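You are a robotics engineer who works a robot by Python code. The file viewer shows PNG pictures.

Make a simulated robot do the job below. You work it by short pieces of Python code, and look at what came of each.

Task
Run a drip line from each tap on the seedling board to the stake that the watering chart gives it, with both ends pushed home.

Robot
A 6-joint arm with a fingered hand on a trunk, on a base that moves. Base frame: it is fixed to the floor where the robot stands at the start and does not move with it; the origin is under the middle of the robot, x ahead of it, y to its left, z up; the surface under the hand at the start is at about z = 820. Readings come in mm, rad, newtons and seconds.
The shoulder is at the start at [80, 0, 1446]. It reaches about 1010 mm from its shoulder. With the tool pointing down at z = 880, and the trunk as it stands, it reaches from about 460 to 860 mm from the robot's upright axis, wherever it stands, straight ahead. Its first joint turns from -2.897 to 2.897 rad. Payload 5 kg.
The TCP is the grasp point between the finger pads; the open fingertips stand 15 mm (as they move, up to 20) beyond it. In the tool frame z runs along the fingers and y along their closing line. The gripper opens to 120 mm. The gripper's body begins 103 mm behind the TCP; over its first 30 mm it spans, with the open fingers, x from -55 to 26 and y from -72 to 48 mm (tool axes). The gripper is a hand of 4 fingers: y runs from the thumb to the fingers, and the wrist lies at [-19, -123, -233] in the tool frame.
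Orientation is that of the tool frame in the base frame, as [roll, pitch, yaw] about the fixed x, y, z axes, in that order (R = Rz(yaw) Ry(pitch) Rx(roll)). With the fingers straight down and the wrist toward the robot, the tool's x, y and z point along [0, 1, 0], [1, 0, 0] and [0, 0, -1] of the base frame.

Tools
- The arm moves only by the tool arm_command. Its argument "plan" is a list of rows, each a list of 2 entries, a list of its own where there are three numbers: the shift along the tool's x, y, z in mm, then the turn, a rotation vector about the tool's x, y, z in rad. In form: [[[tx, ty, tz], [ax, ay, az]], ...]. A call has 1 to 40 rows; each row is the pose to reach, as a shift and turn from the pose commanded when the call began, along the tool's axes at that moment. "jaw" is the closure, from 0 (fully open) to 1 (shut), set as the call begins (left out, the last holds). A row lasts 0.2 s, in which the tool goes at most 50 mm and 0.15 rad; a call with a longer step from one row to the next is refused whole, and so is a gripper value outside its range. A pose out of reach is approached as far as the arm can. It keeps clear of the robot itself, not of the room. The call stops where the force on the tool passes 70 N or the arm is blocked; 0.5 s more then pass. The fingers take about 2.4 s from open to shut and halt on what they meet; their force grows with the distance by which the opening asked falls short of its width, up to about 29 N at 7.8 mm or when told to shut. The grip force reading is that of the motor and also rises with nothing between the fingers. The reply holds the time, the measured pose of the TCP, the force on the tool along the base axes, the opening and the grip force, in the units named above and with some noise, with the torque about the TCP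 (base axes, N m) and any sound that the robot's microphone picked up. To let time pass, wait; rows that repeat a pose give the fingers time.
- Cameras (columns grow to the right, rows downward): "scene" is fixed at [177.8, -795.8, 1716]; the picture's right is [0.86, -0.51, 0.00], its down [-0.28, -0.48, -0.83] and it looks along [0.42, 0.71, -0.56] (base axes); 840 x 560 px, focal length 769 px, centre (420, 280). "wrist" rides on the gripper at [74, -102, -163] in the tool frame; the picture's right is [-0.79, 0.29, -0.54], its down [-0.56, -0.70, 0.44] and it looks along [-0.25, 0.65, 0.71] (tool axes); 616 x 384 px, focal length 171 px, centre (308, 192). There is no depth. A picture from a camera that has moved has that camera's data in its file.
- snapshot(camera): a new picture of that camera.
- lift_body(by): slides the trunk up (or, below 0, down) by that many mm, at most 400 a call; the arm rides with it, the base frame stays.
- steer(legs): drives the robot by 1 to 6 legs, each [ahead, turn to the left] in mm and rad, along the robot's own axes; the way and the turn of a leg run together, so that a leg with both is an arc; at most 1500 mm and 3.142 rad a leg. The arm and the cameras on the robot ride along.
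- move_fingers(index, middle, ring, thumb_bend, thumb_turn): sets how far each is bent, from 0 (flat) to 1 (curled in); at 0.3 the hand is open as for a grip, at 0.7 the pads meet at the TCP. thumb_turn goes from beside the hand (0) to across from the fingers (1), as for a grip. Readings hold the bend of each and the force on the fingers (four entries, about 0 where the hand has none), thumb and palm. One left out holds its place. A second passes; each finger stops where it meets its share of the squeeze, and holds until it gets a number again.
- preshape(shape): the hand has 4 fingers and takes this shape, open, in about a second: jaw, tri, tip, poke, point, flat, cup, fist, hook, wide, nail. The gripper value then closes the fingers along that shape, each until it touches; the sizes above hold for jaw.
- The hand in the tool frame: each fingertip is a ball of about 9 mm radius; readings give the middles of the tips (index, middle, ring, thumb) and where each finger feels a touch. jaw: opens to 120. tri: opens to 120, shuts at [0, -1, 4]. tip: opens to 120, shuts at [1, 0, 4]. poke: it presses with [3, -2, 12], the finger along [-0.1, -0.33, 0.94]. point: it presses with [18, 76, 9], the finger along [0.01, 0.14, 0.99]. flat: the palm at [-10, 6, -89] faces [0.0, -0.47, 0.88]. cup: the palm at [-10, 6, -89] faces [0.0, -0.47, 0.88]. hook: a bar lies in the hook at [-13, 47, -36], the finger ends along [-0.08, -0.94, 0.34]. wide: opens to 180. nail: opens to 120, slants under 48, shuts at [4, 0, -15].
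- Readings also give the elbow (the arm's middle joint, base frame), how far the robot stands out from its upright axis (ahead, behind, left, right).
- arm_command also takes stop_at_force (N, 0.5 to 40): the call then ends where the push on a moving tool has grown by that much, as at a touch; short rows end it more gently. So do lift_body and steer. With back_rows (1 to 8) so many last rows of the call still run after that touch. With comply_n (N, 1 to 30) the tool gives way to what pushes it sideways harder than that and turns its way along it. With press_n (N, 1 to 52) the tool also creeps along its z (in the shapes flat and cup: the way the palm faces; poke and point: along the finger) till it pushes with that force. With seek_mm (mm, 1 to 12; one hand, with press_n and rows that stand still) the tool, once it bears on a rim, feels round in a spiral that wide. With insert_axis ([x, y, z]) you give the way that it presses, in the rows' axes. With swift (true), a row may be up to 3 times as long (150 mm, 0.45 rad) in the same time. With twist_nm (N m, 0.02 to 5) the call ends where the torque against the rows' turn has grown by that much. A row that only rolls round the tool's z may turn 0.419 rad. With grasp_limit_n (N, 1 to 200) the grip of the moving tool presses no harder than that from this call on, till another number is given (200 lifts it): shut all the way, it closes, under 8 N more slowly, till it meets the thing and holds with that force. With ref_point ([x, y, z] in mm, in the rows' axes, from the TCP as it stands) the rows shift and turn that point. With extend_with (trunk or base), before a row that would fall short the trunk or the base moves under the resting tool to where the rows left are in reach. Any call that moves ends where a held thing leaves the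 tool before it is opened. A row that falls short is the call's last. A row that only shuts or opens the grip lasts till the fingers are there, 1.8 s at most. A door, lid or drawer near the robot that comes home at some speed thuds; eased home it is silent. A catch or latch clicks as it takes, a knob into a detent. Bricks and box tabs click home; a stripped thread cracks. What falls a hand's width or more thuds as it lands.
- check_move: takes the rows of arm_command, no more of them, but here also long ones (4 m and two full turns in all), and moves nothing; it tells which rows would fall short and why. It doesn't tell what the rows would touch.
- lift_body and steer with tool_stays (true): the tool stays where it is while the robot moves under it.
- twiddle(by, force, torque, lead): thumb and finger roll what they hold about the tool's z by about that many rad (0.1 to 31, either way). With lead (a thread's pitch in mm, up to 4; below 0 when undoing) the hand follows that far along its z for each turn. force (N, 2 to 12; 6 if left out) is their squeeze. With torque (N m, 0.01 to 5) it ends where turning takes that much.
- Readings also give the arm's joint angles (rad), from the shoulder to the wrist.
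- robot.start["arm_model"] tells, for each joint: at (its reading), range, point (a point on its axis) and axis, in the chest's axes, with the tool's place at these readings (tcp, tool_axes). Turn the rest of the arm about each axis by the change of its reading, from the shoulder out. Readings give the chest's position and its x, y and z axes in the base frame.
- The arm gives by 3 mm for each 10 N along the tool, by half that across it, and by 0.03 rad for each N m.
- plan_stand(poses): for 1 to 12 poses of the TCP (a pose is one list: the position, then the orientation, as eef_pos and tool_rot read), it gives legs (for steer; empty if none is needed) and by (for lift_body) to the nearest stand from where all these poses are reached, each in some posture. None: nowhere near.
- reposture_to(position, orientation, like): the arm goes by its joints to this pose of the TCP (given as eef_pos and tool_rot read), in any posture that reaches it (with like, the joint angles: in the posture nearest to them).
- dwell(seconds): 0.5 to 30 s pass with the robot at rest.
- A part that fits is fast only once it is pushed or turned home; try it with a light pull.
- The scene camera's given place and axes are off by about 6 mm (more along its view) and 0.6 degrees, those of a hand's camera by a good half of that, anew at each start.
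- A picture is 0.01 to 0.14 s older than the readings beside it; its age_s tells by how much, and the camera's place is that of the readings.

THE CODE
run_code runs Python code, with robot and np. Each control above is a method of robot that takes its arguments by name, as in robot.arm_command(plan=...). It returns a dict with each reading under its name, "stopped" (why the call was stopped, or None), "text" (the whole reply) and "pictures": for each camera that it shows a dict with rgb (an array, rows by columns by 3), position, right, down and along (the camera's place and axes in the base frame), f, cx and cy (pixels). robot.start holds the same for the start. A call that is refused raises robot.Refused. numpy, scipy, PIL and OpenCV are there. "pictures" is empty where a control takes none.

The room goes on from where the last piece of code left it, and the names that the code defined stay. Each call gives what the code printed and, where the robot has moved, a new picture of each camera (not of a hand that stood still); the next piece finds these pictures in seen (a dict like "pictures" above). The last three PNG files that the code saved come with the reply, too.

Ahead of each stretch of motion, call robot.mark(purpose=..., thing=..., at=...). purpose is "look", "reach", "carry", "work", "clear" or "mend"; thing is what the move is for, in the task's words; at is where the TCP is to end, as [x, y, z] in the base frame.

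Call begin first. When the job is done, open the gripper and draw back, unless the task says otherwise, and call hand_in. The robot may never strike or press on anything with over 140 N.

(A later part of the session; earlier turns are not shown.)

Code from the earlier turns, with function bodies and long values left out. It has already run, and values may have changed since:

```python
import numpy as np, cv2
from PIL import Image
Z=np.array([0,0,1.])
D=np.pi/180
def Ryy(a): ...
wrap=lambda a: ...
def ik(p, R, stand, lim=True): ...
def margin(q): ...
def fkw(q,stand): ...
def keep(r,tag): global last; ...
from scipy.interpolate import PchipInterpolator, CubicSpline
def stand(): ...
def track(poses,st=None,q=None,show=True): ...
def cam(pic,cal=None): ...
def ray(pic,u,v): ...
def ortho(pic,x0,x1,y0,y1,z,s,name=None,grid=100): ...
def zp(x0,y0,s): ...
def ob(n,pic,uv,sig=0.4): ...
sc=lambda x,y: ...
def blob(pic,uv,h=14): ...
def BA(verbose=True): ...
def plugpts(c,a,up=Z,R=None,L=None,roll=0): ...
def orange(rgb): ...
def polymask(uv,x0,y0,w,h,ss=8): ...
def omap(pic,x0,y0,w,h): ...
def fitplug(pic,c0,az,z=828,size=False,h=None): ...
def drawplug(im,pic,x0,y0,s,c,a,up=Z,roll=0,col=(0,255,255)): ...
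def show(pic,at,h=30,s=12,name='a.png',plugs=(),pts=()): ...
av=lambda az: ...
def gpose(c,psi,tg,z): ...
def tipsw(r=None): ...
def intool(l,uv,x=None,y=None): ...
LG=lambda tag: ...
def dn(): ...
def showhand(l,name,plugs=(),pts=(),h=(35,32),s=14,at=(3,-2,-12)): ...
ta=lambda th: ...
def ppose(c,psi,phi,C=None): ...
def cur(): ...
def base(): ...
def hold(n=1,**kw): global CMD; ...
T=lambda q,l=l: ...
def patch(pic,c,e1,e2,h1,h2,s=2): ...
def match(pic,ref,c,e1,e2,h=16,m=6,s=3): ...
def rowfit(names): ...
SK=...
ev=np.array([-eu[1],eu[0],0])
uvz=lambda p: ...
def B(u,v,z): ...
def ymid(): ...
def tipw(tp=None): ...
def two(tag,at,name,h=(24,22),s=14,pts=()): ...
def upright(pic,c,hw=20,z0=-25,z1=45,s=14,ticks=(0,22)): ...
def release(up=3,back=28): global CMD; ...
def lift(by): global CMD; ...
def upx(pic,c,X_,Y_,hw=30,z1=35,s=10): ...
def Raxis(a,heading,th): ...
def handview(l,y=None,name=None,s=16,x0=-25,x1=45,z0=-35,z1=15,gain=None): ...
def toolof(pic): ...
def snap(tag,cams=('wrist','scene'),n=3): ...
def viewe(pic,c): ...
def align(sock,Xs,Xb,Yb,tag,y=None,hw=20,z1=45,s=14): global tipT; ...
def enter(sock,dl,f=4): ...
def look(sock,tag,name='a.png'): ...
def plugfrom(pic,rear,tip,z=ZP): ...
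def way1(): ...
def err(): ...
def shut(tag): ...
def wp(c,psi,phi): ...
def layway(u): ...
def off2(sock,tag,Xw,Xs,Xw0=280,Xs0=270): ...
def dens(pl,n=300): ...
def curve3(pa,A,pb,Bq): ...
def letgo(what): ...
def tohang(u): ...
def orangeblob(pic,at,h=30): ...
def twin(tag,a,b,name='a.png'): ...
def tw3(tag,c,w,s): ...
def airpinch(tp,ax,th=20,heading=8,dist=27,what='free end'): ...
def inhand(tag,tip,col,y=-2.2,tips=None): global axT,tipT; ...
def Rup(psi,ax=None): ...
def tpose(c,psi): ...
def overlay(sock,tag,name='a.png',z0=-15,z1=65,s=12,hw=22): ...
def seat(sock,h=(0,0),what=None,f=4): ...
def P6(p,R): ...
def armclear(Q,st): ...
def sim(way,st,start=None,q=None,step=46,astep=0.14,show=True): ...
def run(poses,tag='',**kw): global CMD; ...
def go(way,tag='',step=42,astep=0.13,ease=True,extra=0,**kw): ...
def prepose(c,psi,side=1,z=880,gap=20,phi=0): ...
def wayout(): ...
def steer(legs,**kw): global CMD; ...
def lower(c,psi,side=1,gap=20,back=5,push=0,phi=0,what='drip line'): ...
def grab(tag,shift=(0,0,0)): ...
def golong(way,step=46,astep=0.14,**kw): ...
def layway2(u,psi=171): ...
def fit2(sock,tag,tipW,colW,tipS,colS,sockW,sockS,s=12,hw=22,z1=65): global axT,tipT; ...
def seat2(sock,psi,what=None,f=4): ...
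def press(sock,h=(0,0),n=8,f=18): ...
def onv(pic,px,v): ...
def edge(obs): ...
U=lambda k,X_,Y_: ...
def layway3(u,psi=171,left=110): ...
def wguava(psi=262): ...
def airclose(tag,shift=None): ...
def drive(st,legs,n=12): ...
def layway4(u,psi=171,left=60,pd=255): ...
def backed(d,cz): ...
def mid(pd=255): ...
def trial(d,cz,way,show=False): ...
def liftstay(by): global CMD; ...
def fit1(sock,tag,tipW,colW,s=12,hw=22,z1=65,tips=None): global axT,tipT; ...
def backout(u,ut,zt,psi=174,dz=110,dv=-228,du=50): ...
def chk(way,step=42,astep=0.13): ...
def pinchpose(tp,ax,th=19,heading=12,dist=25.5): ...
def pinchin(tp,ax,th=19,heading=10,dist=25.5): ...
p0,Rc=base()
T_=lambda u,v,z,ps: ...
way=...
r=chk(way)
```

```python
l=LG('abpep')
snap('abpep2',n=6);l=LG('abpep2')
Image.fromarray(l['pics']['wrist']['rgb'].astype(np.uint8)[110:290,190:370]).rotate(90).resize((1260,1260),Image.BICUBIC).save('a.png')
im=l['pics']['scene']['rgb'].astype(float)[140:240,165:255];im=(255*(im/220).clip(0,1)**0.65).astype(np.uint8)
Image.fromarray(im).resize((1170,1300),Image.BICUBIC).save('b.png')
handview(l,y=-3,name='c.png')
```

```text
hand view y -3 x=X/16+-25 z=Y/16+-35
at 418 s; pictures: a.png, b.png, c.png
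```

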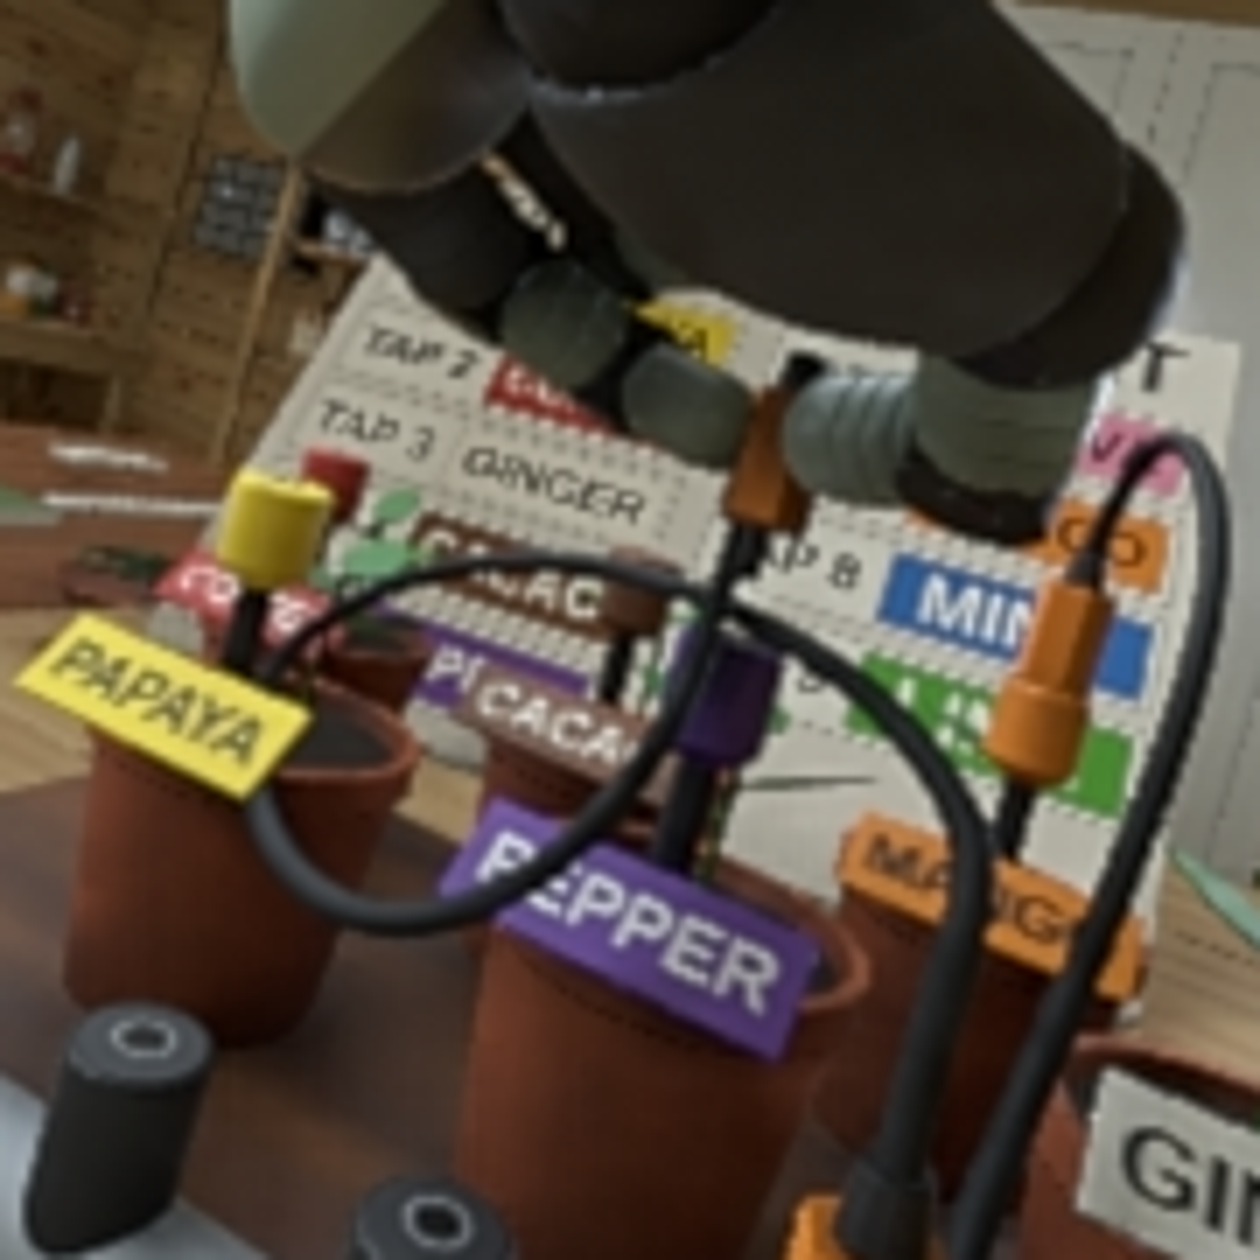

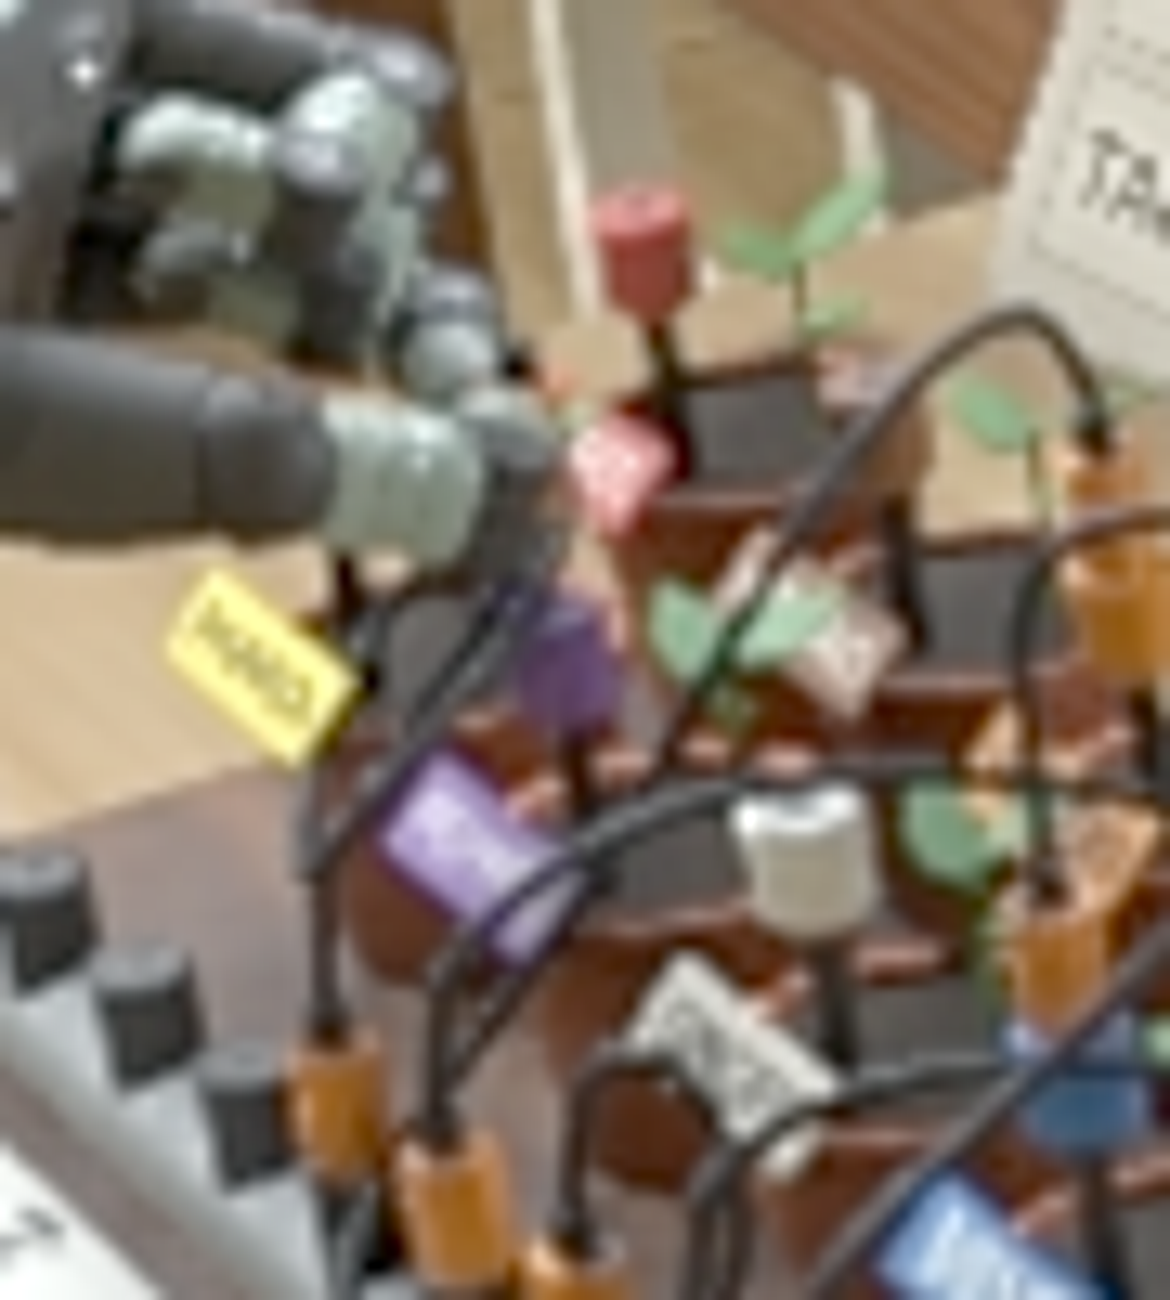

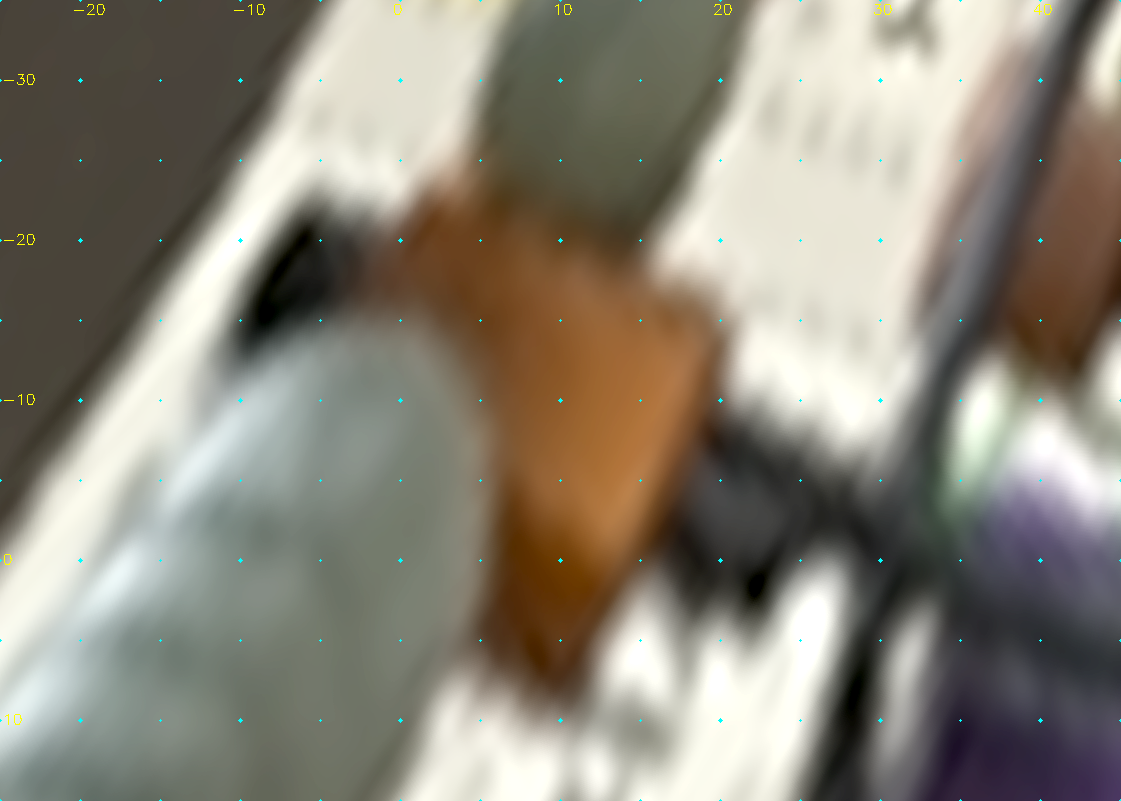

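```python
Wp=l['pics']['wrist'];S=l['pics']['scene']
wa=lambda X,Y:(370-Y/7-0.5,110+X/7-0.5)
sb=lambda X,Y:(165+X/13-0.5,140+Y/13-0.5)
Sline=[sb(*p) for p in [(325,1030),(318,900),(330,850),(400,760),(520,590),(545,520)]]
Sline2=[sb(*p) for p in [(520,520),(420,570),(370,640),(315,770),(305,870)]]
print('B');curve3(Wp,[wa(*p) for p in [(900,1100),(970,860),(900,720),(800,645),(730,610),(600,560),(400,570),(270,680)]],S,Sline)
curve3(Wp,[wa(*p) for p in [(600,560),(400,570),(270,680),(260,820),(330,905)]],S,Sline2)
print('A');curve3(Wp,[wa(*p) for p in [(400,925),(520,890),(620,820),(690,700),(720,610),(735,560)]],S,Sline)
print(uvz(SK['pepper']),uvz(cam(Wp)[0]))
```

```text
B
[[-182.0, 0.0, 917.0]]
[[-182.0, 8.0, 940.0]]
[[-195.0, 31.0, 947.0]]
[[-213.0, 52.0, 949.0]]
[[-228.0, 64.0, 949.0]]
[]
[]
[[-340.0, 108.0, 894.0]]
[]
[]
[[-313.0, 69.0, 907.0]]
[[-290.0, 43.0, 893.0]]
[[-266.0, 31.0, 893.0]]
A
[[-253.0, 29.0, 896.0]]
[[-235.0, 25.0, 909.0]]
[[-226.0, 30.0, 922.0]]
[[-227.0, 50.0, 936.0]]
[[-230.0, 65.0, 949.0]]
[[-231.0, 71.0, 957.0]]
[-227.9   69.2  944.6] [-179.2 -124.7  972.9]
at 418 s; pictures: none, as the robot has not moved
```

```python
import time
try:
    import numba;print('numba')
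except Exception as e: print(e)
l=LG('hg5')
Image.fromarray(l['pics']['wrist']['rgb'].astype(np.uint8)[90:330,190:350]).resize((960,1440),Image.BICUBIC).save('a.png')
l=LG('t5a')
Image.fromarray(l['pics']['wrist']['rgb'].astype(np.uint8)[0:260,240:420]).resize((900,1300),Image.BICUBIC).save('b.png')
l=LG('inguava2')
Image.fromarray(l['pics']['wrist']['rgb'].astype(np.uint8)).resize((1232,768),Image.BICUBIC).save('c.png')
```

```text
No module named 'numba'
at 418 s; pictures: a.png, b.png, c.png
```

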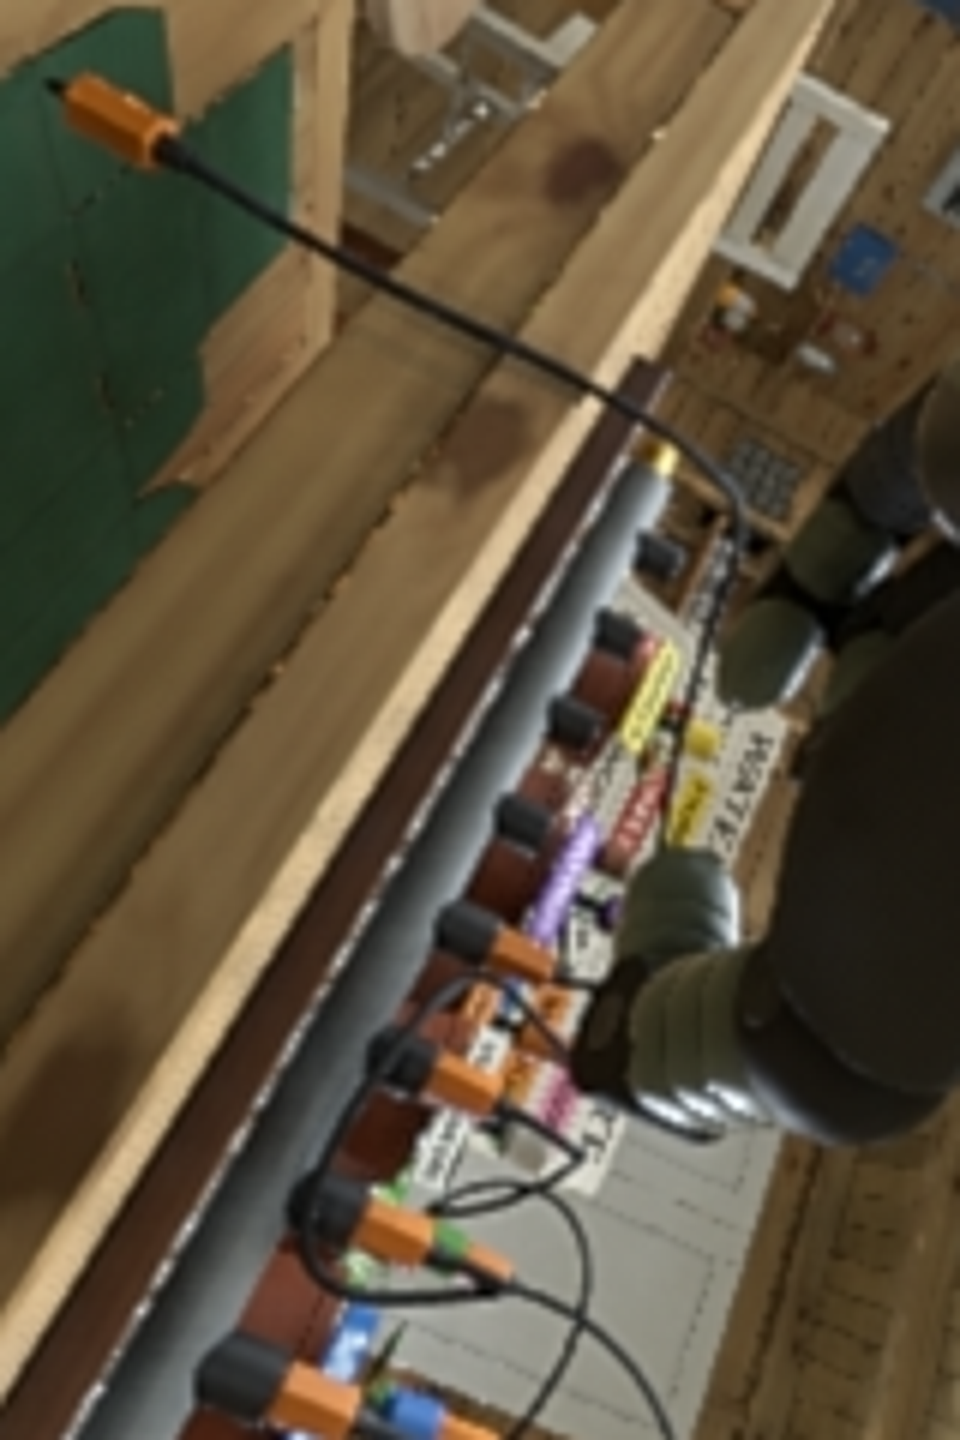

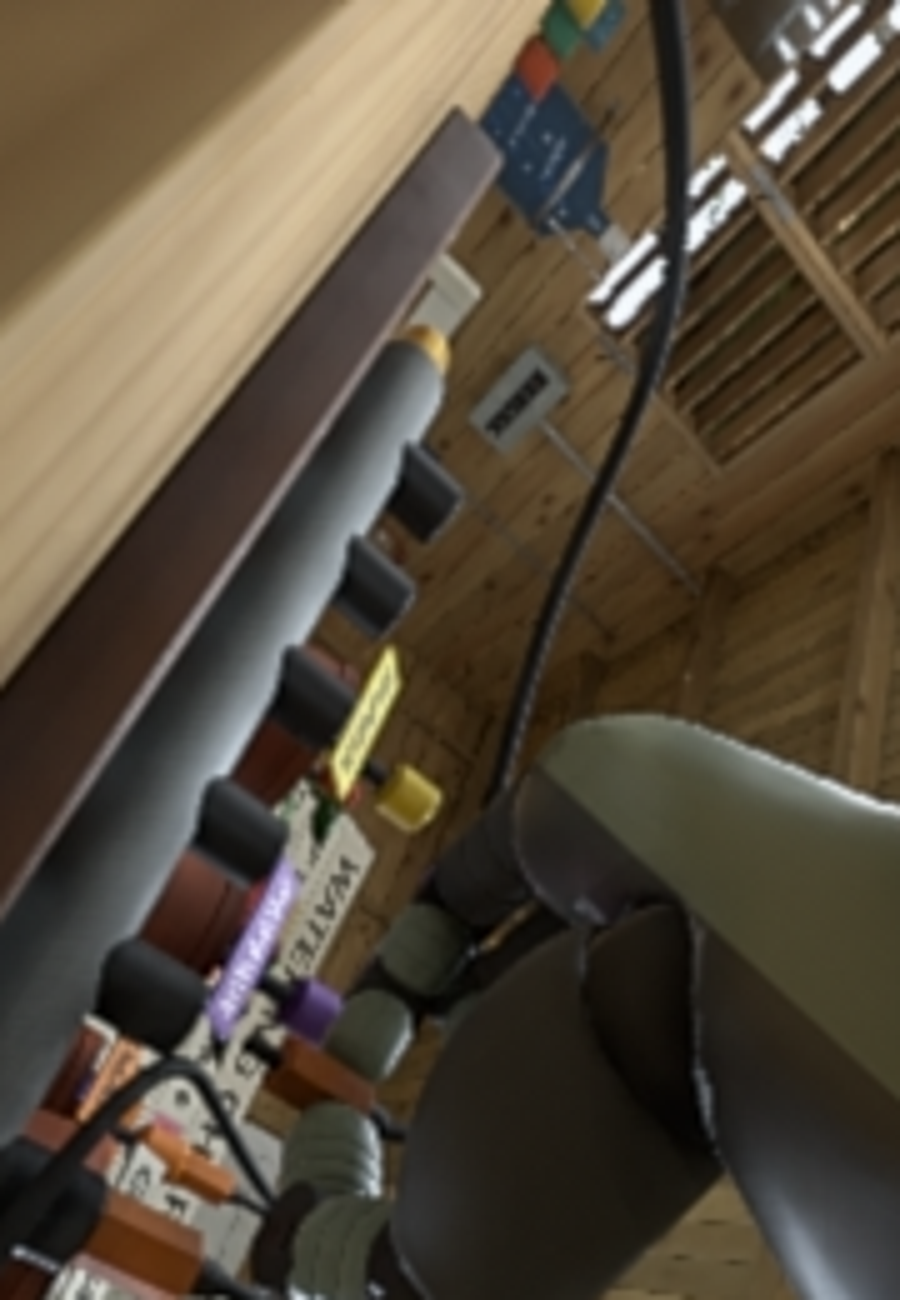

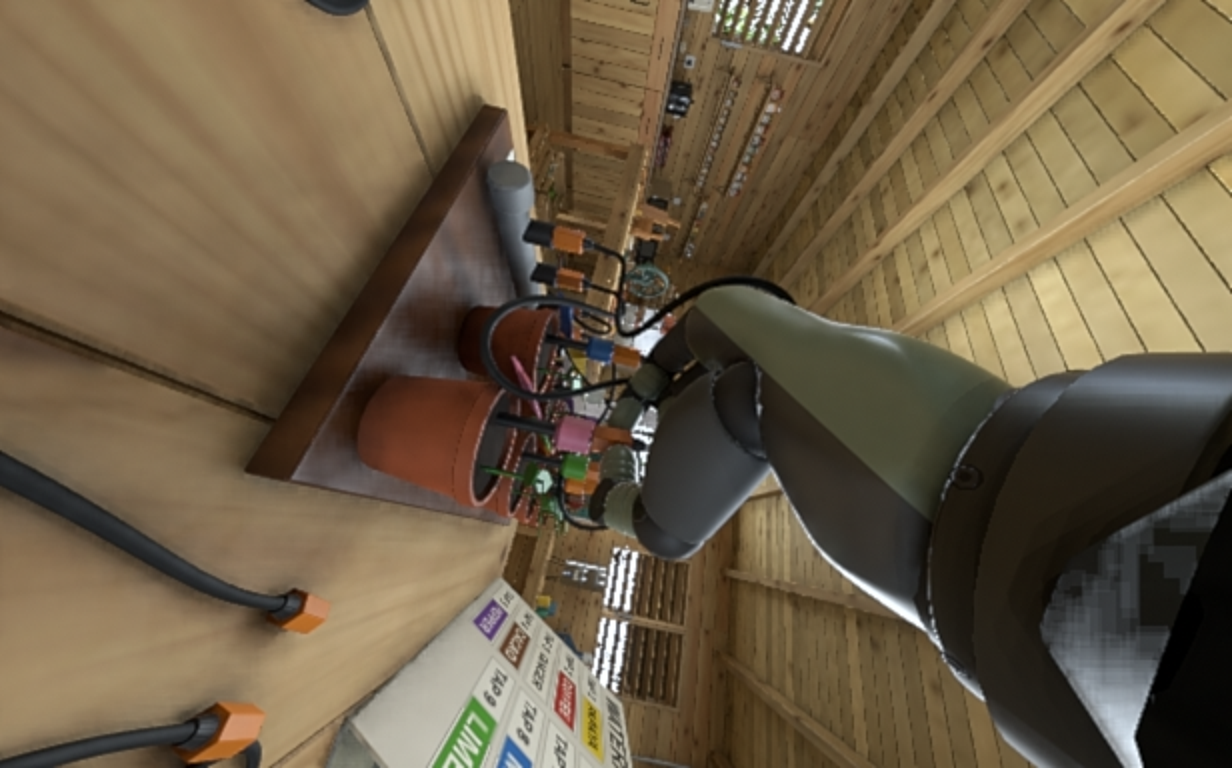

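```python
def caps_board(extra=()):
    C=[]
    C.append(([-400,0,848],[40,0,848],14))
    for k in range(1,10):
        u=-45*(9-k);top=876 if k not in FILLED else 905
        C.append(([u,0,850],[u,0,top-4],9))
        if k in FILLED and k!=CURTAP: C.append(([u,0,900],[u,0,938],3))
    for s in ('papaya','pepper','ginger','mint','coffee','cacao','mango','lime','guava'):
        u,v,z=uvz(SK[s]);C.append(([u,v,890],[u,v,930],3));C.append(([u,v,932],[u,v,937 if s not in STK else 962],9))
        C.append(([u,v+14,850],[u,v+14,868],33))
        for zz in (903,915): C.append(([u-24,v-22,zz],[u+24,v-22,zz],4))
    for pl in extra:
        for a,b in zip(pl[:-1],pl[1:]): C.append((a,b,3))
    return np.array([c[0] for c in C],float),np.array([c[1] for c in C],float),np.array([c[2] for c in C],float)
def rodsim(x,traj,T,caps,Lg=110,ks=(0.15,0.05),mu=0.7,dt=5e-4,damp=1.5,rec=0.2,mend=0,hand=None):
    """x: nodes (u,v,z), node 0 fixed over the tap; traj(t): the collar (None: hangs free with mass mend)"""
    x=np.array(x,float);n=len(x)-1;h=405/n;v=np.zeros_like(x);EI=9810*Lg**3;kb=np.full(n+1,EI/h**2);kb[0]*=ks[0];kb[-1]*=ks[1]
    A,Bc,Rr=caps;AB=Bc-A;L2=(AB**2).sum(1);w=np.array([1/6,0.5,5/6]);kx=2.2e6;kc=3e5;out=[];m=np.ones(n+1)
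    if traj is None: m[-1]+=mend;kb[-1]=0
    Wm=np.zeros((3*n,n+1))
    for i in range(n):
        for j in range(3): Wm[3*i+j,i]=1-w[j];Wm[3*i+j,i+1]=w[j]
    for it in range(int(T/dt)):
        e=np.diff(x,axis=0);ln=np.sqrt((e*e).sum(1));t=e/ln[:,None];F=np.zeros_like(x);F[:,2]=-9810*m
        fs=(kx*(ln-h)+300*(np.diff(v,axis=0)*t).sum(1))[:,None]*t;F[:-1]+=fs;F[1:]-=fs
        ta=np.vstack([[0,0,1],t]);tb=np.vstack([t,[0,0,-1]]);c=(ta*tb).sum(1).clip(-0.9999,1);th=np.arccos(c);g=kb*np.where(th>1e-4,th/np.sqrt(np.maximum(1-c*c,1e-12)),1)
        Ga=g[:,None]*(tb-c[:,None]*ta)/h;Gb=g[:,None]*(ta-c[:,None]*tb)/h;G=Ga[1:]+Gb[:-1];F[1:]+=G;F[:-1]-=G
        P=Wm@x;V=Wm@v
        if it%20==0:
            s=(((P[:,None]-A)*AB).sum(2)/L2).clip(0,1);dd=np.linalg.norm(P[:,None]-A-s[...,None]*AB,axis=2)-Rr;ii,jj=np.where(dd<12)
        Fc=np.zeros_like(P)
        if len(ii):
            s=(((P[ii]-A[jj])*AB[jj]).sum(1)/L2[jj]).clip(0,1);d=P[ii]-A[jj]-s[:,None]*AB[jj];dl=np.sqrt((d*d).sum(1))+1e-9;pen=np.maximum(Rr[jj]+2.5-dl,0);np.add.at(Fc,ii,(kc*pen/dl)[:,None]*d)
        top=np.where((P[:,1]>-62)&(P[:,1]<205)&(P[:,0]>-420)&(P[:,0]<60),835.5,821.5);pz=top-P[:,2];pv=P[:,1]+129
        ins=(pz>0)&(pv>0)&(P[:,2]>750);Fc[:,2]+=np.where(ins&(pz<=pv),kc*np.minimum(pz,2),0);Fc[:,1]-=np.where(ins&(pz>pv),kc*np.minimum(pv,2),0)
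        fn=np.sqrt((Fc*Fc).sum(1));nn=Fc/(fn[:,None]+1e-9);vn=(V*nn).sum(1);vt=V-vn[:,None]*nn;sp=np.sqrt((vt*vt).sum(1))
        Fc-=vt*(np.minimum(mu*fn/(sp+1e-6),400))[:,None]+nn*(100*vn)[:,None]
        F+=Wm.T@Fc;lap=np.zeros_like(v);lap[1:-1]=v[2:]-2*v[1:-1]+v[:-2];F+=30*lap-damp*v*m[:,None]
        v+=dt*F/m[:,None];v[0]=0
        if traj is not None: v[-1]=(traj((it+1)*dt)-x[-1])/dt
        x+=dt*v
        if it%int(rec/dt)==0: out.append(x.copy())
    out.append(x.copy());return np.array(out)
def resamp(pl,n=16):
    pl=np.array(pl,float);s=np.r_[0,np.cumsum(np.linalg.norm(np.diff(pl,axis=0),axis=1))];f=PchipInterpolator(s,pl);q=f(np.linspace(0,s[-1],400));s=np.r_[0,np.cumsum(np.linalg.norm(np.diff(q,axis=0),axis=1))]
    return np.stack([np.interp(np.linspace(0,s[-1],n+1),s,q[:,k]) for k in range(3)],1),s[-1]
def drawrod(Xs,caps,name='a.png'):
    im=np.full((900,1500,3),255,np.uint8);A,Bc,Rr=caps
    f1=lambda p:(int((p[0]+480)*1.25),int(450-p[1]*1.25));f2=lambda p:(int(760+(p[0]+480)*1.25),int(880-(p[2]-640)*1.25))
    for a,b,r in zip(A,Bc,Rr):
        for f in(f1,f2): cv2.line(im,f(a),f(b),(205,205,205) if r>12 else (150,150,150),max(1,int(2.5*r)))
    for i,x in enumerate(Xs):
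        k=i/max(len(Xs)-1,1);col=(int(255*k),int(160*(1-abs(2*k-1))),int(255*(1-k)))
        for f in(f1,f2): cv2.polylines(im,[np.array([f(p) for p in x],np.int32)],False,col,3 if i==len(Xs)-1 else 1)
    cv2.line(im,f1([-480,-127]),f1([120,-127]),(0,0,0),1);Image.fromarray(im).save(name)
FILLED={5,6,7,8,9};STK={'mint','mango','lime','guava'};CURTAP=5
now=[(-182,0,917),(-182,8,940),(-195,31,947),(-213,52,949),(-228,64,949),(-280,82,935),(-313,69,907),(-290,43,893),(-266,31,893),(-235,25,909),(-226,30,922),(-227,50,936),(-230,65,949),(-229,75,975),(-228,71,995)]
print(resamp(now)[1])
l=LG('hg5');wa=lambda X,Y:(190+X/6-0.5,90+Y/6-0.5);sb=lambda X,Y:(30+X/4-0.5,100+Y/4-0.5)
curve3(l['pics']['wrist'],[wa(*p) for p in [(180,160),(380,280),(590,395),(680,440),(742,520),(725,610),(695,700),(665,840),(600,985)]],l['pics']['scene'],[sb(*p) for p in [(375,805),(370,720),(352,600),(358,500),(400,440),(470,413),(560,402),(625,398),(635,420),(641,478)]])
```

```text
416.3952364320982
[[-296.0, -153.0, 699.0]]
[[-304.0, -141.0, 754.0]]
[[-313.0, -132.0, 822.0], [-486.0, 78.0, 803.0]]
[[-327.0, -117.0, 853.0], [-410.0, -18.0, 857.0]]
[[-321.0, -104.0, 885.0], [-339.0, -81.0, 889.0]]
[[-269.0, -130.0, 888.0], [-322.0, -48.0, 902.0]]
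[[-229.0, -147.0, 887.0], [-294.0, -21.0, 910.0]]
[[-185.0, -163.0, 891.0], [-245.0, 4.0, 926.0]]
[[-148.0, -175.0, 887.0], [-185.0, 3.0, 924.0]]
at 418 s; pictures: none, as the robot has not moved
```

```python
L7=[(-90,0,930),(-85,-15,900),(-100,-25,870),(-132,-22,867),(-157,-13,874),(-172,2,884),(-174,23,903),(-166,64,951),(-165,115,998),(-175,145,1005),(-180,154,980)]
L6=[(-135,0,935),(-125,30,950),(-110,68,956),(-95,130,950),(-80,200,960),(-30,200,1020),(0,165,1010),(10,154,980)]
L8=[(-45,0,935),(-20,30,940),(40,70,925),(64,130,950),(30,150,1010),(-20,110,1040),(-38,75,1010),(-38,69,980)]
L9=[(0,0,935),(-5,40,970),(-10,90,1030),(-50,130,1090),(-80,160,1060),(-85,154,980)]
caps=caps_board([L7,L6,L8,L9])
hang,Lh=resamp([(-180,0,930),(-245,4,926),(-294,-21,910),(-322,-48,902),(-335,-85,885),(-327,-117,853),(-313,-132,822),(-304,-141,754),(-296,-153,699)]);print(Lh)
t0=time.time()
for Lg in (90,130,170):
    X=rodsim(hang,None,1.5,caps,Lg=Lg,mend=3,damp=8,dt=4e-4)
    print(Lg,X[-1][[2,4,6,8,10,13,16]].round(0).tolist(),time.time()-t0)
print(hang[[2,4,6,8,10,13,16]].round(0).tolist())
```

```text
416.7142965691681
90 [[-212.0, -37.0, 919.0], [-241.0, -71.0, 896.0], [-267.0, -102.0, 865.0], [-287.0, -125.0, 825.0], [-298.0, -137.0, 777.0], [-303.0, -144.0, 701.0], [-306.0, -147.0, 625.0]] 1.0681593418121338
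130 [[-204.0, -43.0, 919.0], [-225.0, -80.0, 891.0], [-242.0, -109.0, 854.0], [-254.0, -131.0, 810.0], [-261.0, -144.0, 761.0], [-268.0, -157.0, 687.0], [-274.0, -167.0, 612.0]] 2.0551021099090576
170 [[-208.0, -41.0, 921.0], [-233.0, -76.0, 895.0], [-254.0, -106.0, 860.0], [-270.0, -129.0, 818.0], [-283.0, -147.0, 772.0], [-298.0, -169.0, 701.0], [-311.0, -187.0, 628.0]] 3.0234296321868896
[[-232.0, 4.0, 927.0], [-279.0, -10.0, 916.0], [-318.0, -42.0, 904.0], [-335.0, -86.0, 884.0], [-325.0, -121.0, 847.0], [-306.0, -138.0, 775.0], [-296.0, -153.0, 699.0]]
at 418 s; pictures: none, as the robot has not moved
```

```python
T_=lambda u,v,z,ps:tpose(B(u,v,z),ps)
p0,Rc=base()
for d in (0,60,100):
    st=backed(d,stand()[3]);sh=-d*av(st[2]/D)
    w0=[T_(-226,62,1040,175)];t0=sim(w0,stand(),show=False)
    w1=[T_(-150,-65,1075,215),T_(0,-110,1040,240),T_(150,-110,980,245)]
    w2=[T_(20,-135,990,236),T_(-130,-115,1000,205),T_(-240,-60,1010,155),T_(-250,10,1010,130),T_(-232,58,990,128),tpose(SK['pepper']+13*Z,128)]
    print(d);t=sim(w1,st,(w0[0][0]+sh,w0[0][1]),t0['q'])
    t=sim(w2,st,w1[-1],t['q']);print('   J4max %.2f J1min %.2f J2min %.2f'%(t['Q'][:,3].max(),t['Q'][:,0].min(),t['Q'][:,1].min()))
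    for nm,c,ps in (('L',(627,238),83),('H',(520,243),120),('H2',(541,217),252)):
        pp,Rp=ppose([c[0],c[1],828],ps,0);S_=ik(pp,Rp,st,lim=False)
        print('   ',nm,None if not S_ else max(round(float(margin(wrap(s))),2) for s in S_))
```

```text
0
rows 14 margin -0.31 maxjump 0.23 elbow z 882 wrist z 1107 end q [0.6, 0.62, 0.0, 1.71, 1.91, -2.31, -2.03]
   clearance 120 [  62. -300.  885.]
rows 20 margin -0.27 maxjump 0.29 elbow z 822 wrist z 1085 end q [-0.78, 0.64, 0.0, 1.59, -1.04, -1.4, -0.43]
   clearance 109 [-328. -137. 1085.]
   J4max 2.58 J1min -0.92 J2min 0.22
    L 0.49
    H 0.2
    H2 -0.24
60
rows 14 margin -0.29 maxjump 0.21 elbow z 889 wrist z 1107 end q [0.55, 0.72, 0.0, 1.5, 1.77, -2.3, -2.18]
   clearance 161 [  89. -336.  906.]
rows 20 margin -0.25 maxjump 0.26 elbow z 835 wrist z 1085 end q [-0.71, 0.74, 0.0, 1.39, -1.02, -1.3, -0.38]
   clearance 109 [-328. -137. 1085.]
   J4max 2.42 J1min -0.82 J2min 0.31
    L 0.61
    H 0.3
    H2 None
100
rows 14 margin -0.28 maxjump 0.21 elbow z 890 wrist z 1107 end q [0.51, 0.8, 0.0, 1.34, 1.67, -2.28, -2.29]
   clearance 185 [ 291. -257. 1021.]
rows 20 margin -0.24 maxjump 0.25 elbow z 845 wrist z 1085 end q [-0.67, 0.82, 0.0, 1.24, -1.01, -1.23, -0.33]
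   clearance 109 [-328. -137. 1085.]
   J4max 2.30 J1min -0.77 J2min 0.37
    L 0.72
    H 0.38
    H2 None
at 418 s; pictures: none, as the robot has not moved
```

```python
for d in (60,100):
  for ps in (195,205,215):
    st=backed(d,stand()[3]);sh=-d*av(st[2]/D)
    w0=[T_(-226,62,1040,175)];t0=sim(w0,stand(),show=False)
    w1=[T_(-150,-65,1070,ps-15),T_(0,-100,1030,ps-3),T_(150,-100,975,ps)]
    w2=[T_(20,-120,985,ps-3),T_(-130,-105,1000,ps-20),T_(-240,-60,1010,150),T_(-250,10,1010,130),T_(-232,58,990,128),tpose(SK['pepper']+13*Z,128)]
    t=sim(w1,st,(w0[0][0]+sh,w0[0][1]),t0['q'],show=False);t2=sim(w2,st,w1[-1],t['q'],show=False);Q=np.vstack([t['Q'],t2['Q']])
    print(d,ps,'margin %.2f %.2f J4max %.2f J1min %.2f J2min %.2f J5min %.2f'%(t['margin'],t2['margin'],Q[:,3].max(),Q[:,0].min(),Q[:,1].min(),Q[:,5].min()))
```

```text
60 195 margin 0.11 0.05 J4max 2.52 J1min -0.83 J2min 0.22 J5min -1.75
60 205 margin 0.16 0.10 J4max 2.47 J1min -0.83 J2min 0.26 J5min -1.84
60 215 margin 0.06 0.08 J4max 2.42 J1min -0.83 J2min 0.30 J5min -1.95
100 195 margin 0.23 0.16 J4max 2.40 J1min -0.77 J2min 0.29 J5min -1.70
100 205 margin 0.20 0.21 J4max 2.36 J1min -0.77 J2min 0.32 J5min -1.81
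100 215 margin 0.09 0.11 J4max 2.31 J1min -0.77 J2min 0.36 J5min -1.92
at 418 s; pictures: none, as the robot has not moved
```

```python
robot.mark(purpose='mend',thing='slack of the line from tap 5, curled over the pepper stake',at=[float(v) for v in T_(150,-100,975,200)[0]])
go([T_(-222,62,1030,175)],step=30)
steer([[-100,0]])
def crop(tag,name='b.png',box=(60,380,30,380),s=4,gam=0.8):
    im=LG(tag)['pics']['scene']['rgb'].astype(float)[box[0]:box[1],box[2]:box[3]];im=(255*(im/240).clip(0,1)**gam).astype(np.uint8)
    Image.fromarray(im).resize((im.shape[1]*s,im.shape[0]*s),Image.BICUBIC).save(name)
def wcrop(tag,name='a.png',box=(40,384,90,420),s=4):
    im=LG(tag)['pics']['wrist']['rgb'].astype(np.uint8)[box[0]:box[1],box[2]:box[3]];im=np.ascontiguousarray(np.rot90(im))
    Image.fromarray(im).resize((im.shape[1]*s,im.shape[0]*s),Image.BICUBIC).save(name)
snap('m1');crop('m1');wcrop('m1')
```

```text
rows 4 margin 0.48 maxjump 0.07 elbow z 860 wrist z 1098 end q [-0.49, 0.54, 0.0, 2.08, 0.01, -1.34, -1.24]
t 419.5 pos [ 539.3  779.9 1049.7] psi,phi 174.6 -64.9 F [-0.1, -0.3, -0.4] T [-0.04, -0.01, 0.04] w 4.2 gf 29.0 ff [27.4, 0.1, 0.1, 0.0, 24.3, 0.0] stopped None
  tips [5.9, 10.1, -14.0] [2.7, -16.0, -16.0] q [-0.496, 0.532, 0.0, 2.087, 0.005, -1.344, -1.234] chest z 1211.2
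  | touch: [[3.5, 4.7, -10.7], -, -, [3.3, -10.2, -12.0]]
  | joints allow a turn about the tool's z of: [3.316, -1.047]
  err [-0.7 -0.1 -1.5] [0.4 0.  0.1]
t 420.8 pos [ 441.2  766.4 1048.5] psi,phi 174.5 -64.8 F [0.1, -0.3, -1.2] T [0.03, -0.01, 0.02] w 4.2 gf 29.0 ff [27.3, 0.0, 0.0, 0.0, 24.2, 0.0] stopped None
  tips [5.9, 10.1, -14.0] [2.7, -16.0, -16.0] q [-0.496, 0.532, 0.0, 2.086, 0.003, -1.342, -1.232] chest z 1212.0
  | touch: [[4.6, 4.8, -10.7], -, -, [4.8, -9.7, -11.9]]
[-213.1, 390.3, 0.125] [-211.8, 389.2, 1212.0] [702.0, 296.0, 367.0, 338.0]
at 421 s; pictures: scene, wrist, b.png, a.png
```

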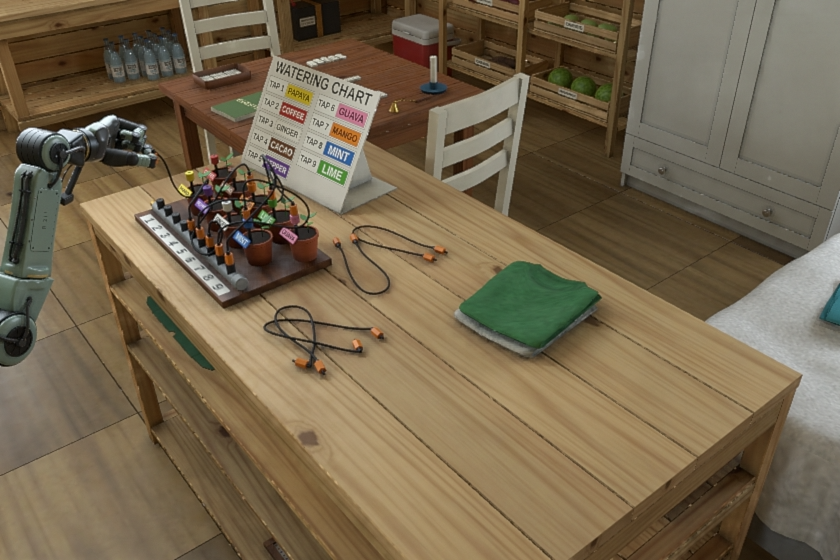

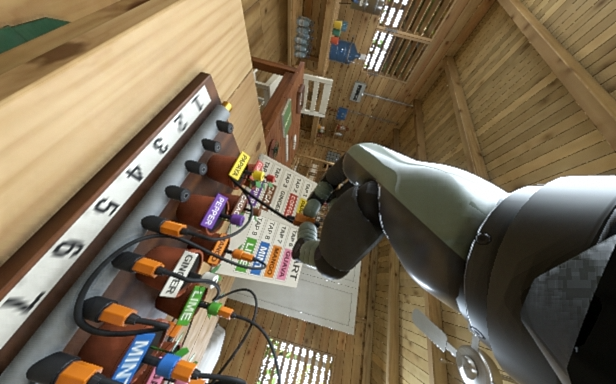

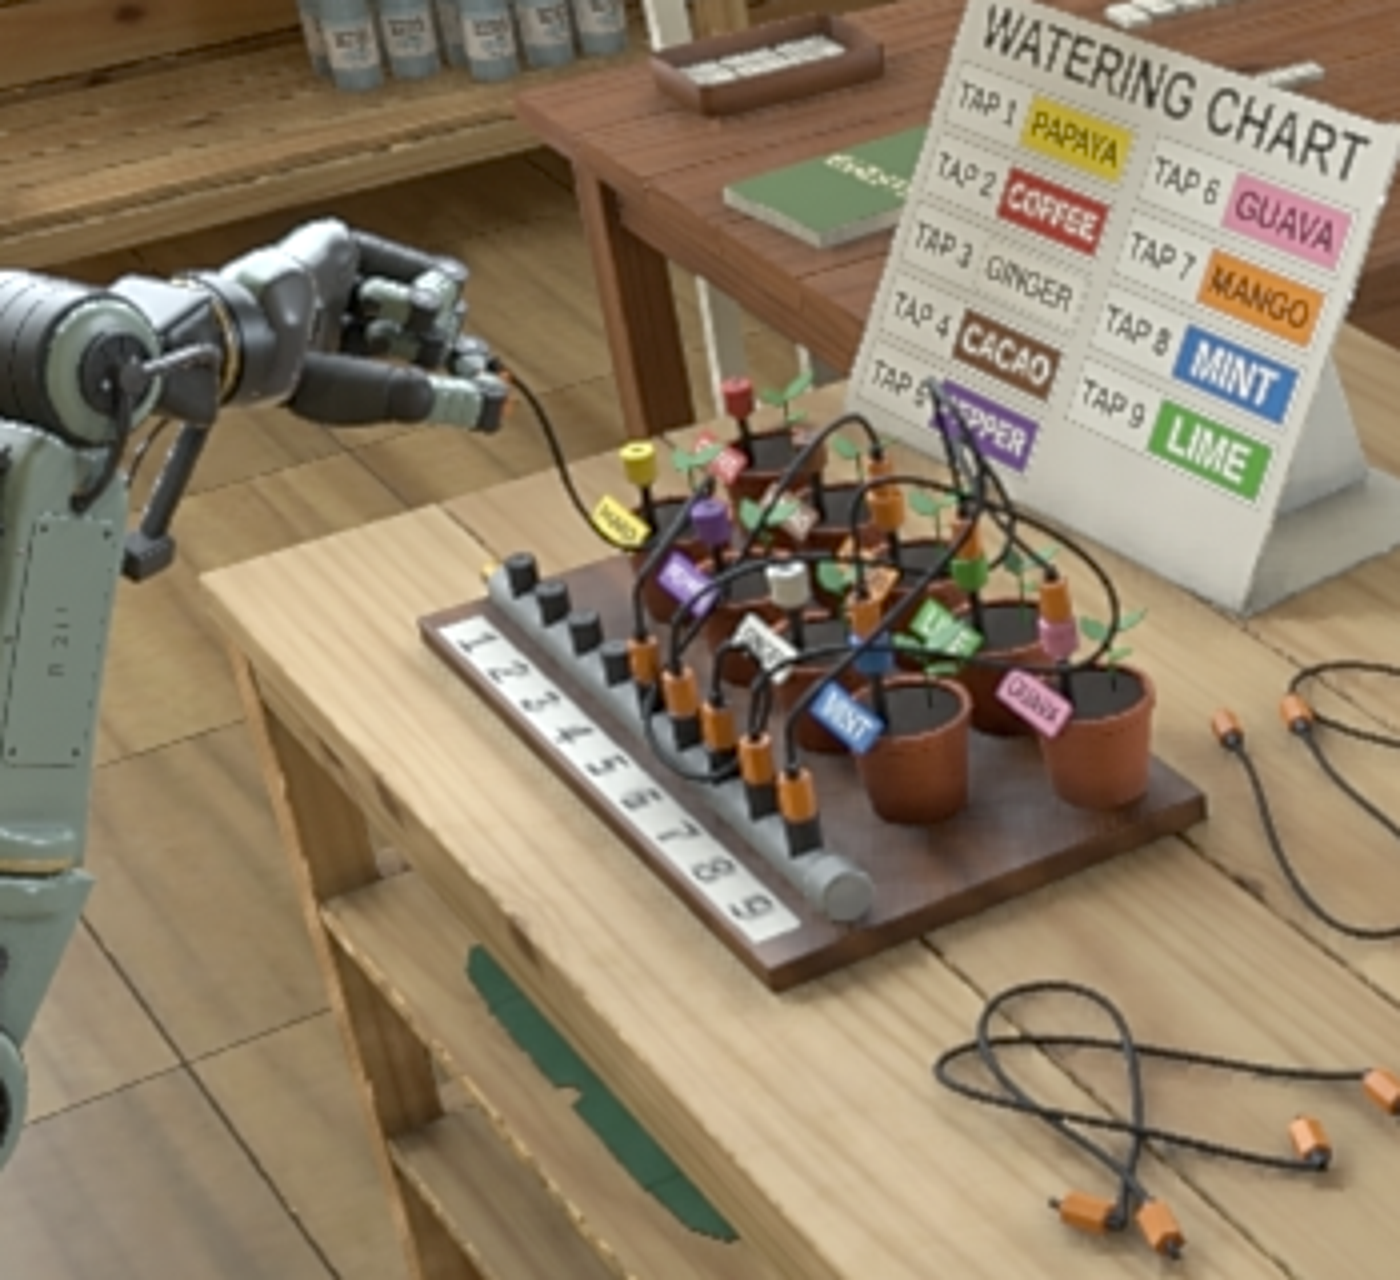

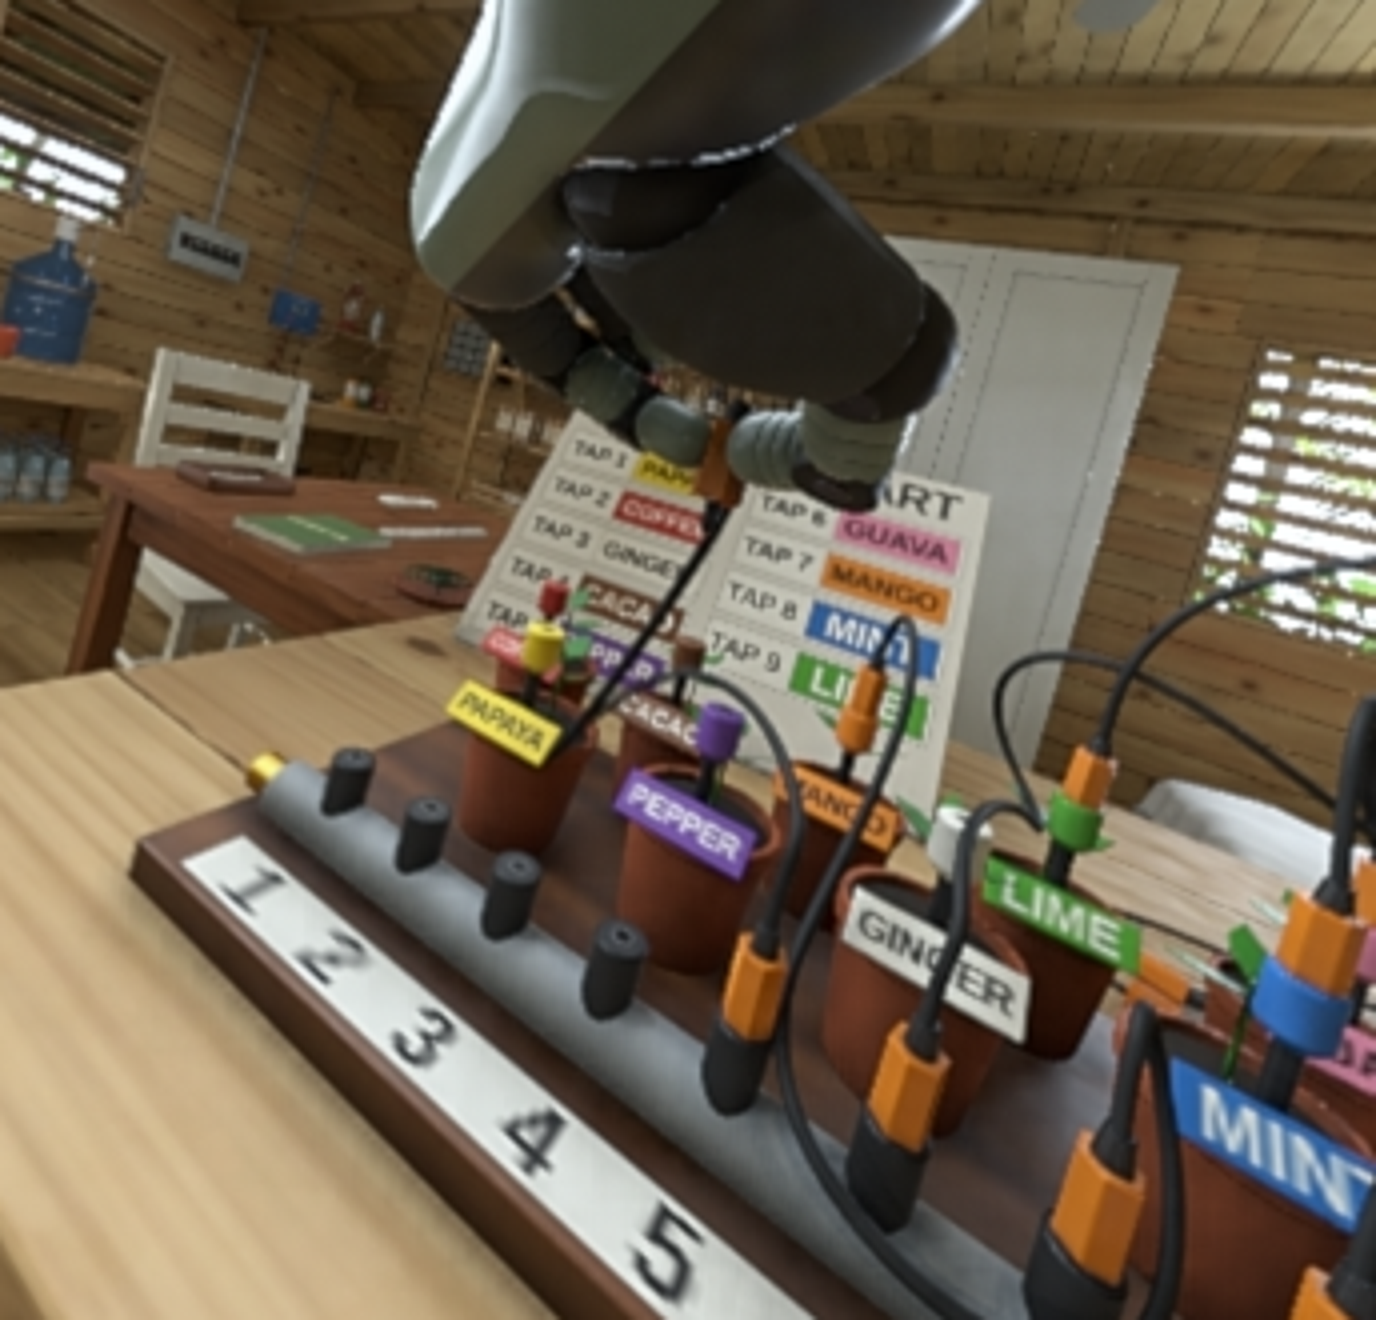

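```python
w1=[T_(-140,-95,1055,187),T_(0,-110,1020,197),T_(140,-100,975,200)]
t=sim(w1,stand());r=chk(w1);assert 'every row' in r['text']
go(w1,step=34)
snap('m2');crop('m2');wcrop('m2',box=(0,384,60,400))
```

```text
rows 10 margin 0.21 maxjump 0.22 elbow z 855 wrist z 1102 end q [0.55, 0.45, 0.0, 2.01, 1.32, -1.75, -1.92]
   clearance 229 [ 249. -347.  999.]
every row is in reach
fingertips at the last pose, as now bent (base frame): [[411.0, 408.0, 997.0], [376.0, 380.0, 1035.0], [379.0, 375.0, 1058.0], [419.0, 383.0, 1000.0]]
rows 13 margin 0.21 maxjump 0.17 elbow z 855 wrist z 1102 end q [0.55, 0.45, 0.0, 2.01, 1.32, -1.75, -1.92]
t 424.4 pos [428.2 405.5 996. ] psi,phi 199.9 -64.9 F [-0.3, 0.3, 0.8] T [0.04, 0.0, 0.0] w 3.9 gf 29.1 ff [27.8, 0.1, 0.0, 0.0, 24.6, 0.0] stopped None
  tips [5.9, 10.1, -14.0] [2.7, -16.0, -16.0] q [0.543, 0.452, 0.0, 2.004, 1.319, -1.74, -1.92] chest z 1211.8
  | touch: [[3.1, 4.4, -10.5], -, -, [4.1, -9.9, -10.7]]
  | joints allow a turn about the tool's z of: [3.665, -0.524]
  err [ 0.6  1.1 -0.2] [0.1 0.  0.2]
at 425 s; pictures: scene, wrist, b.png, a.png
```

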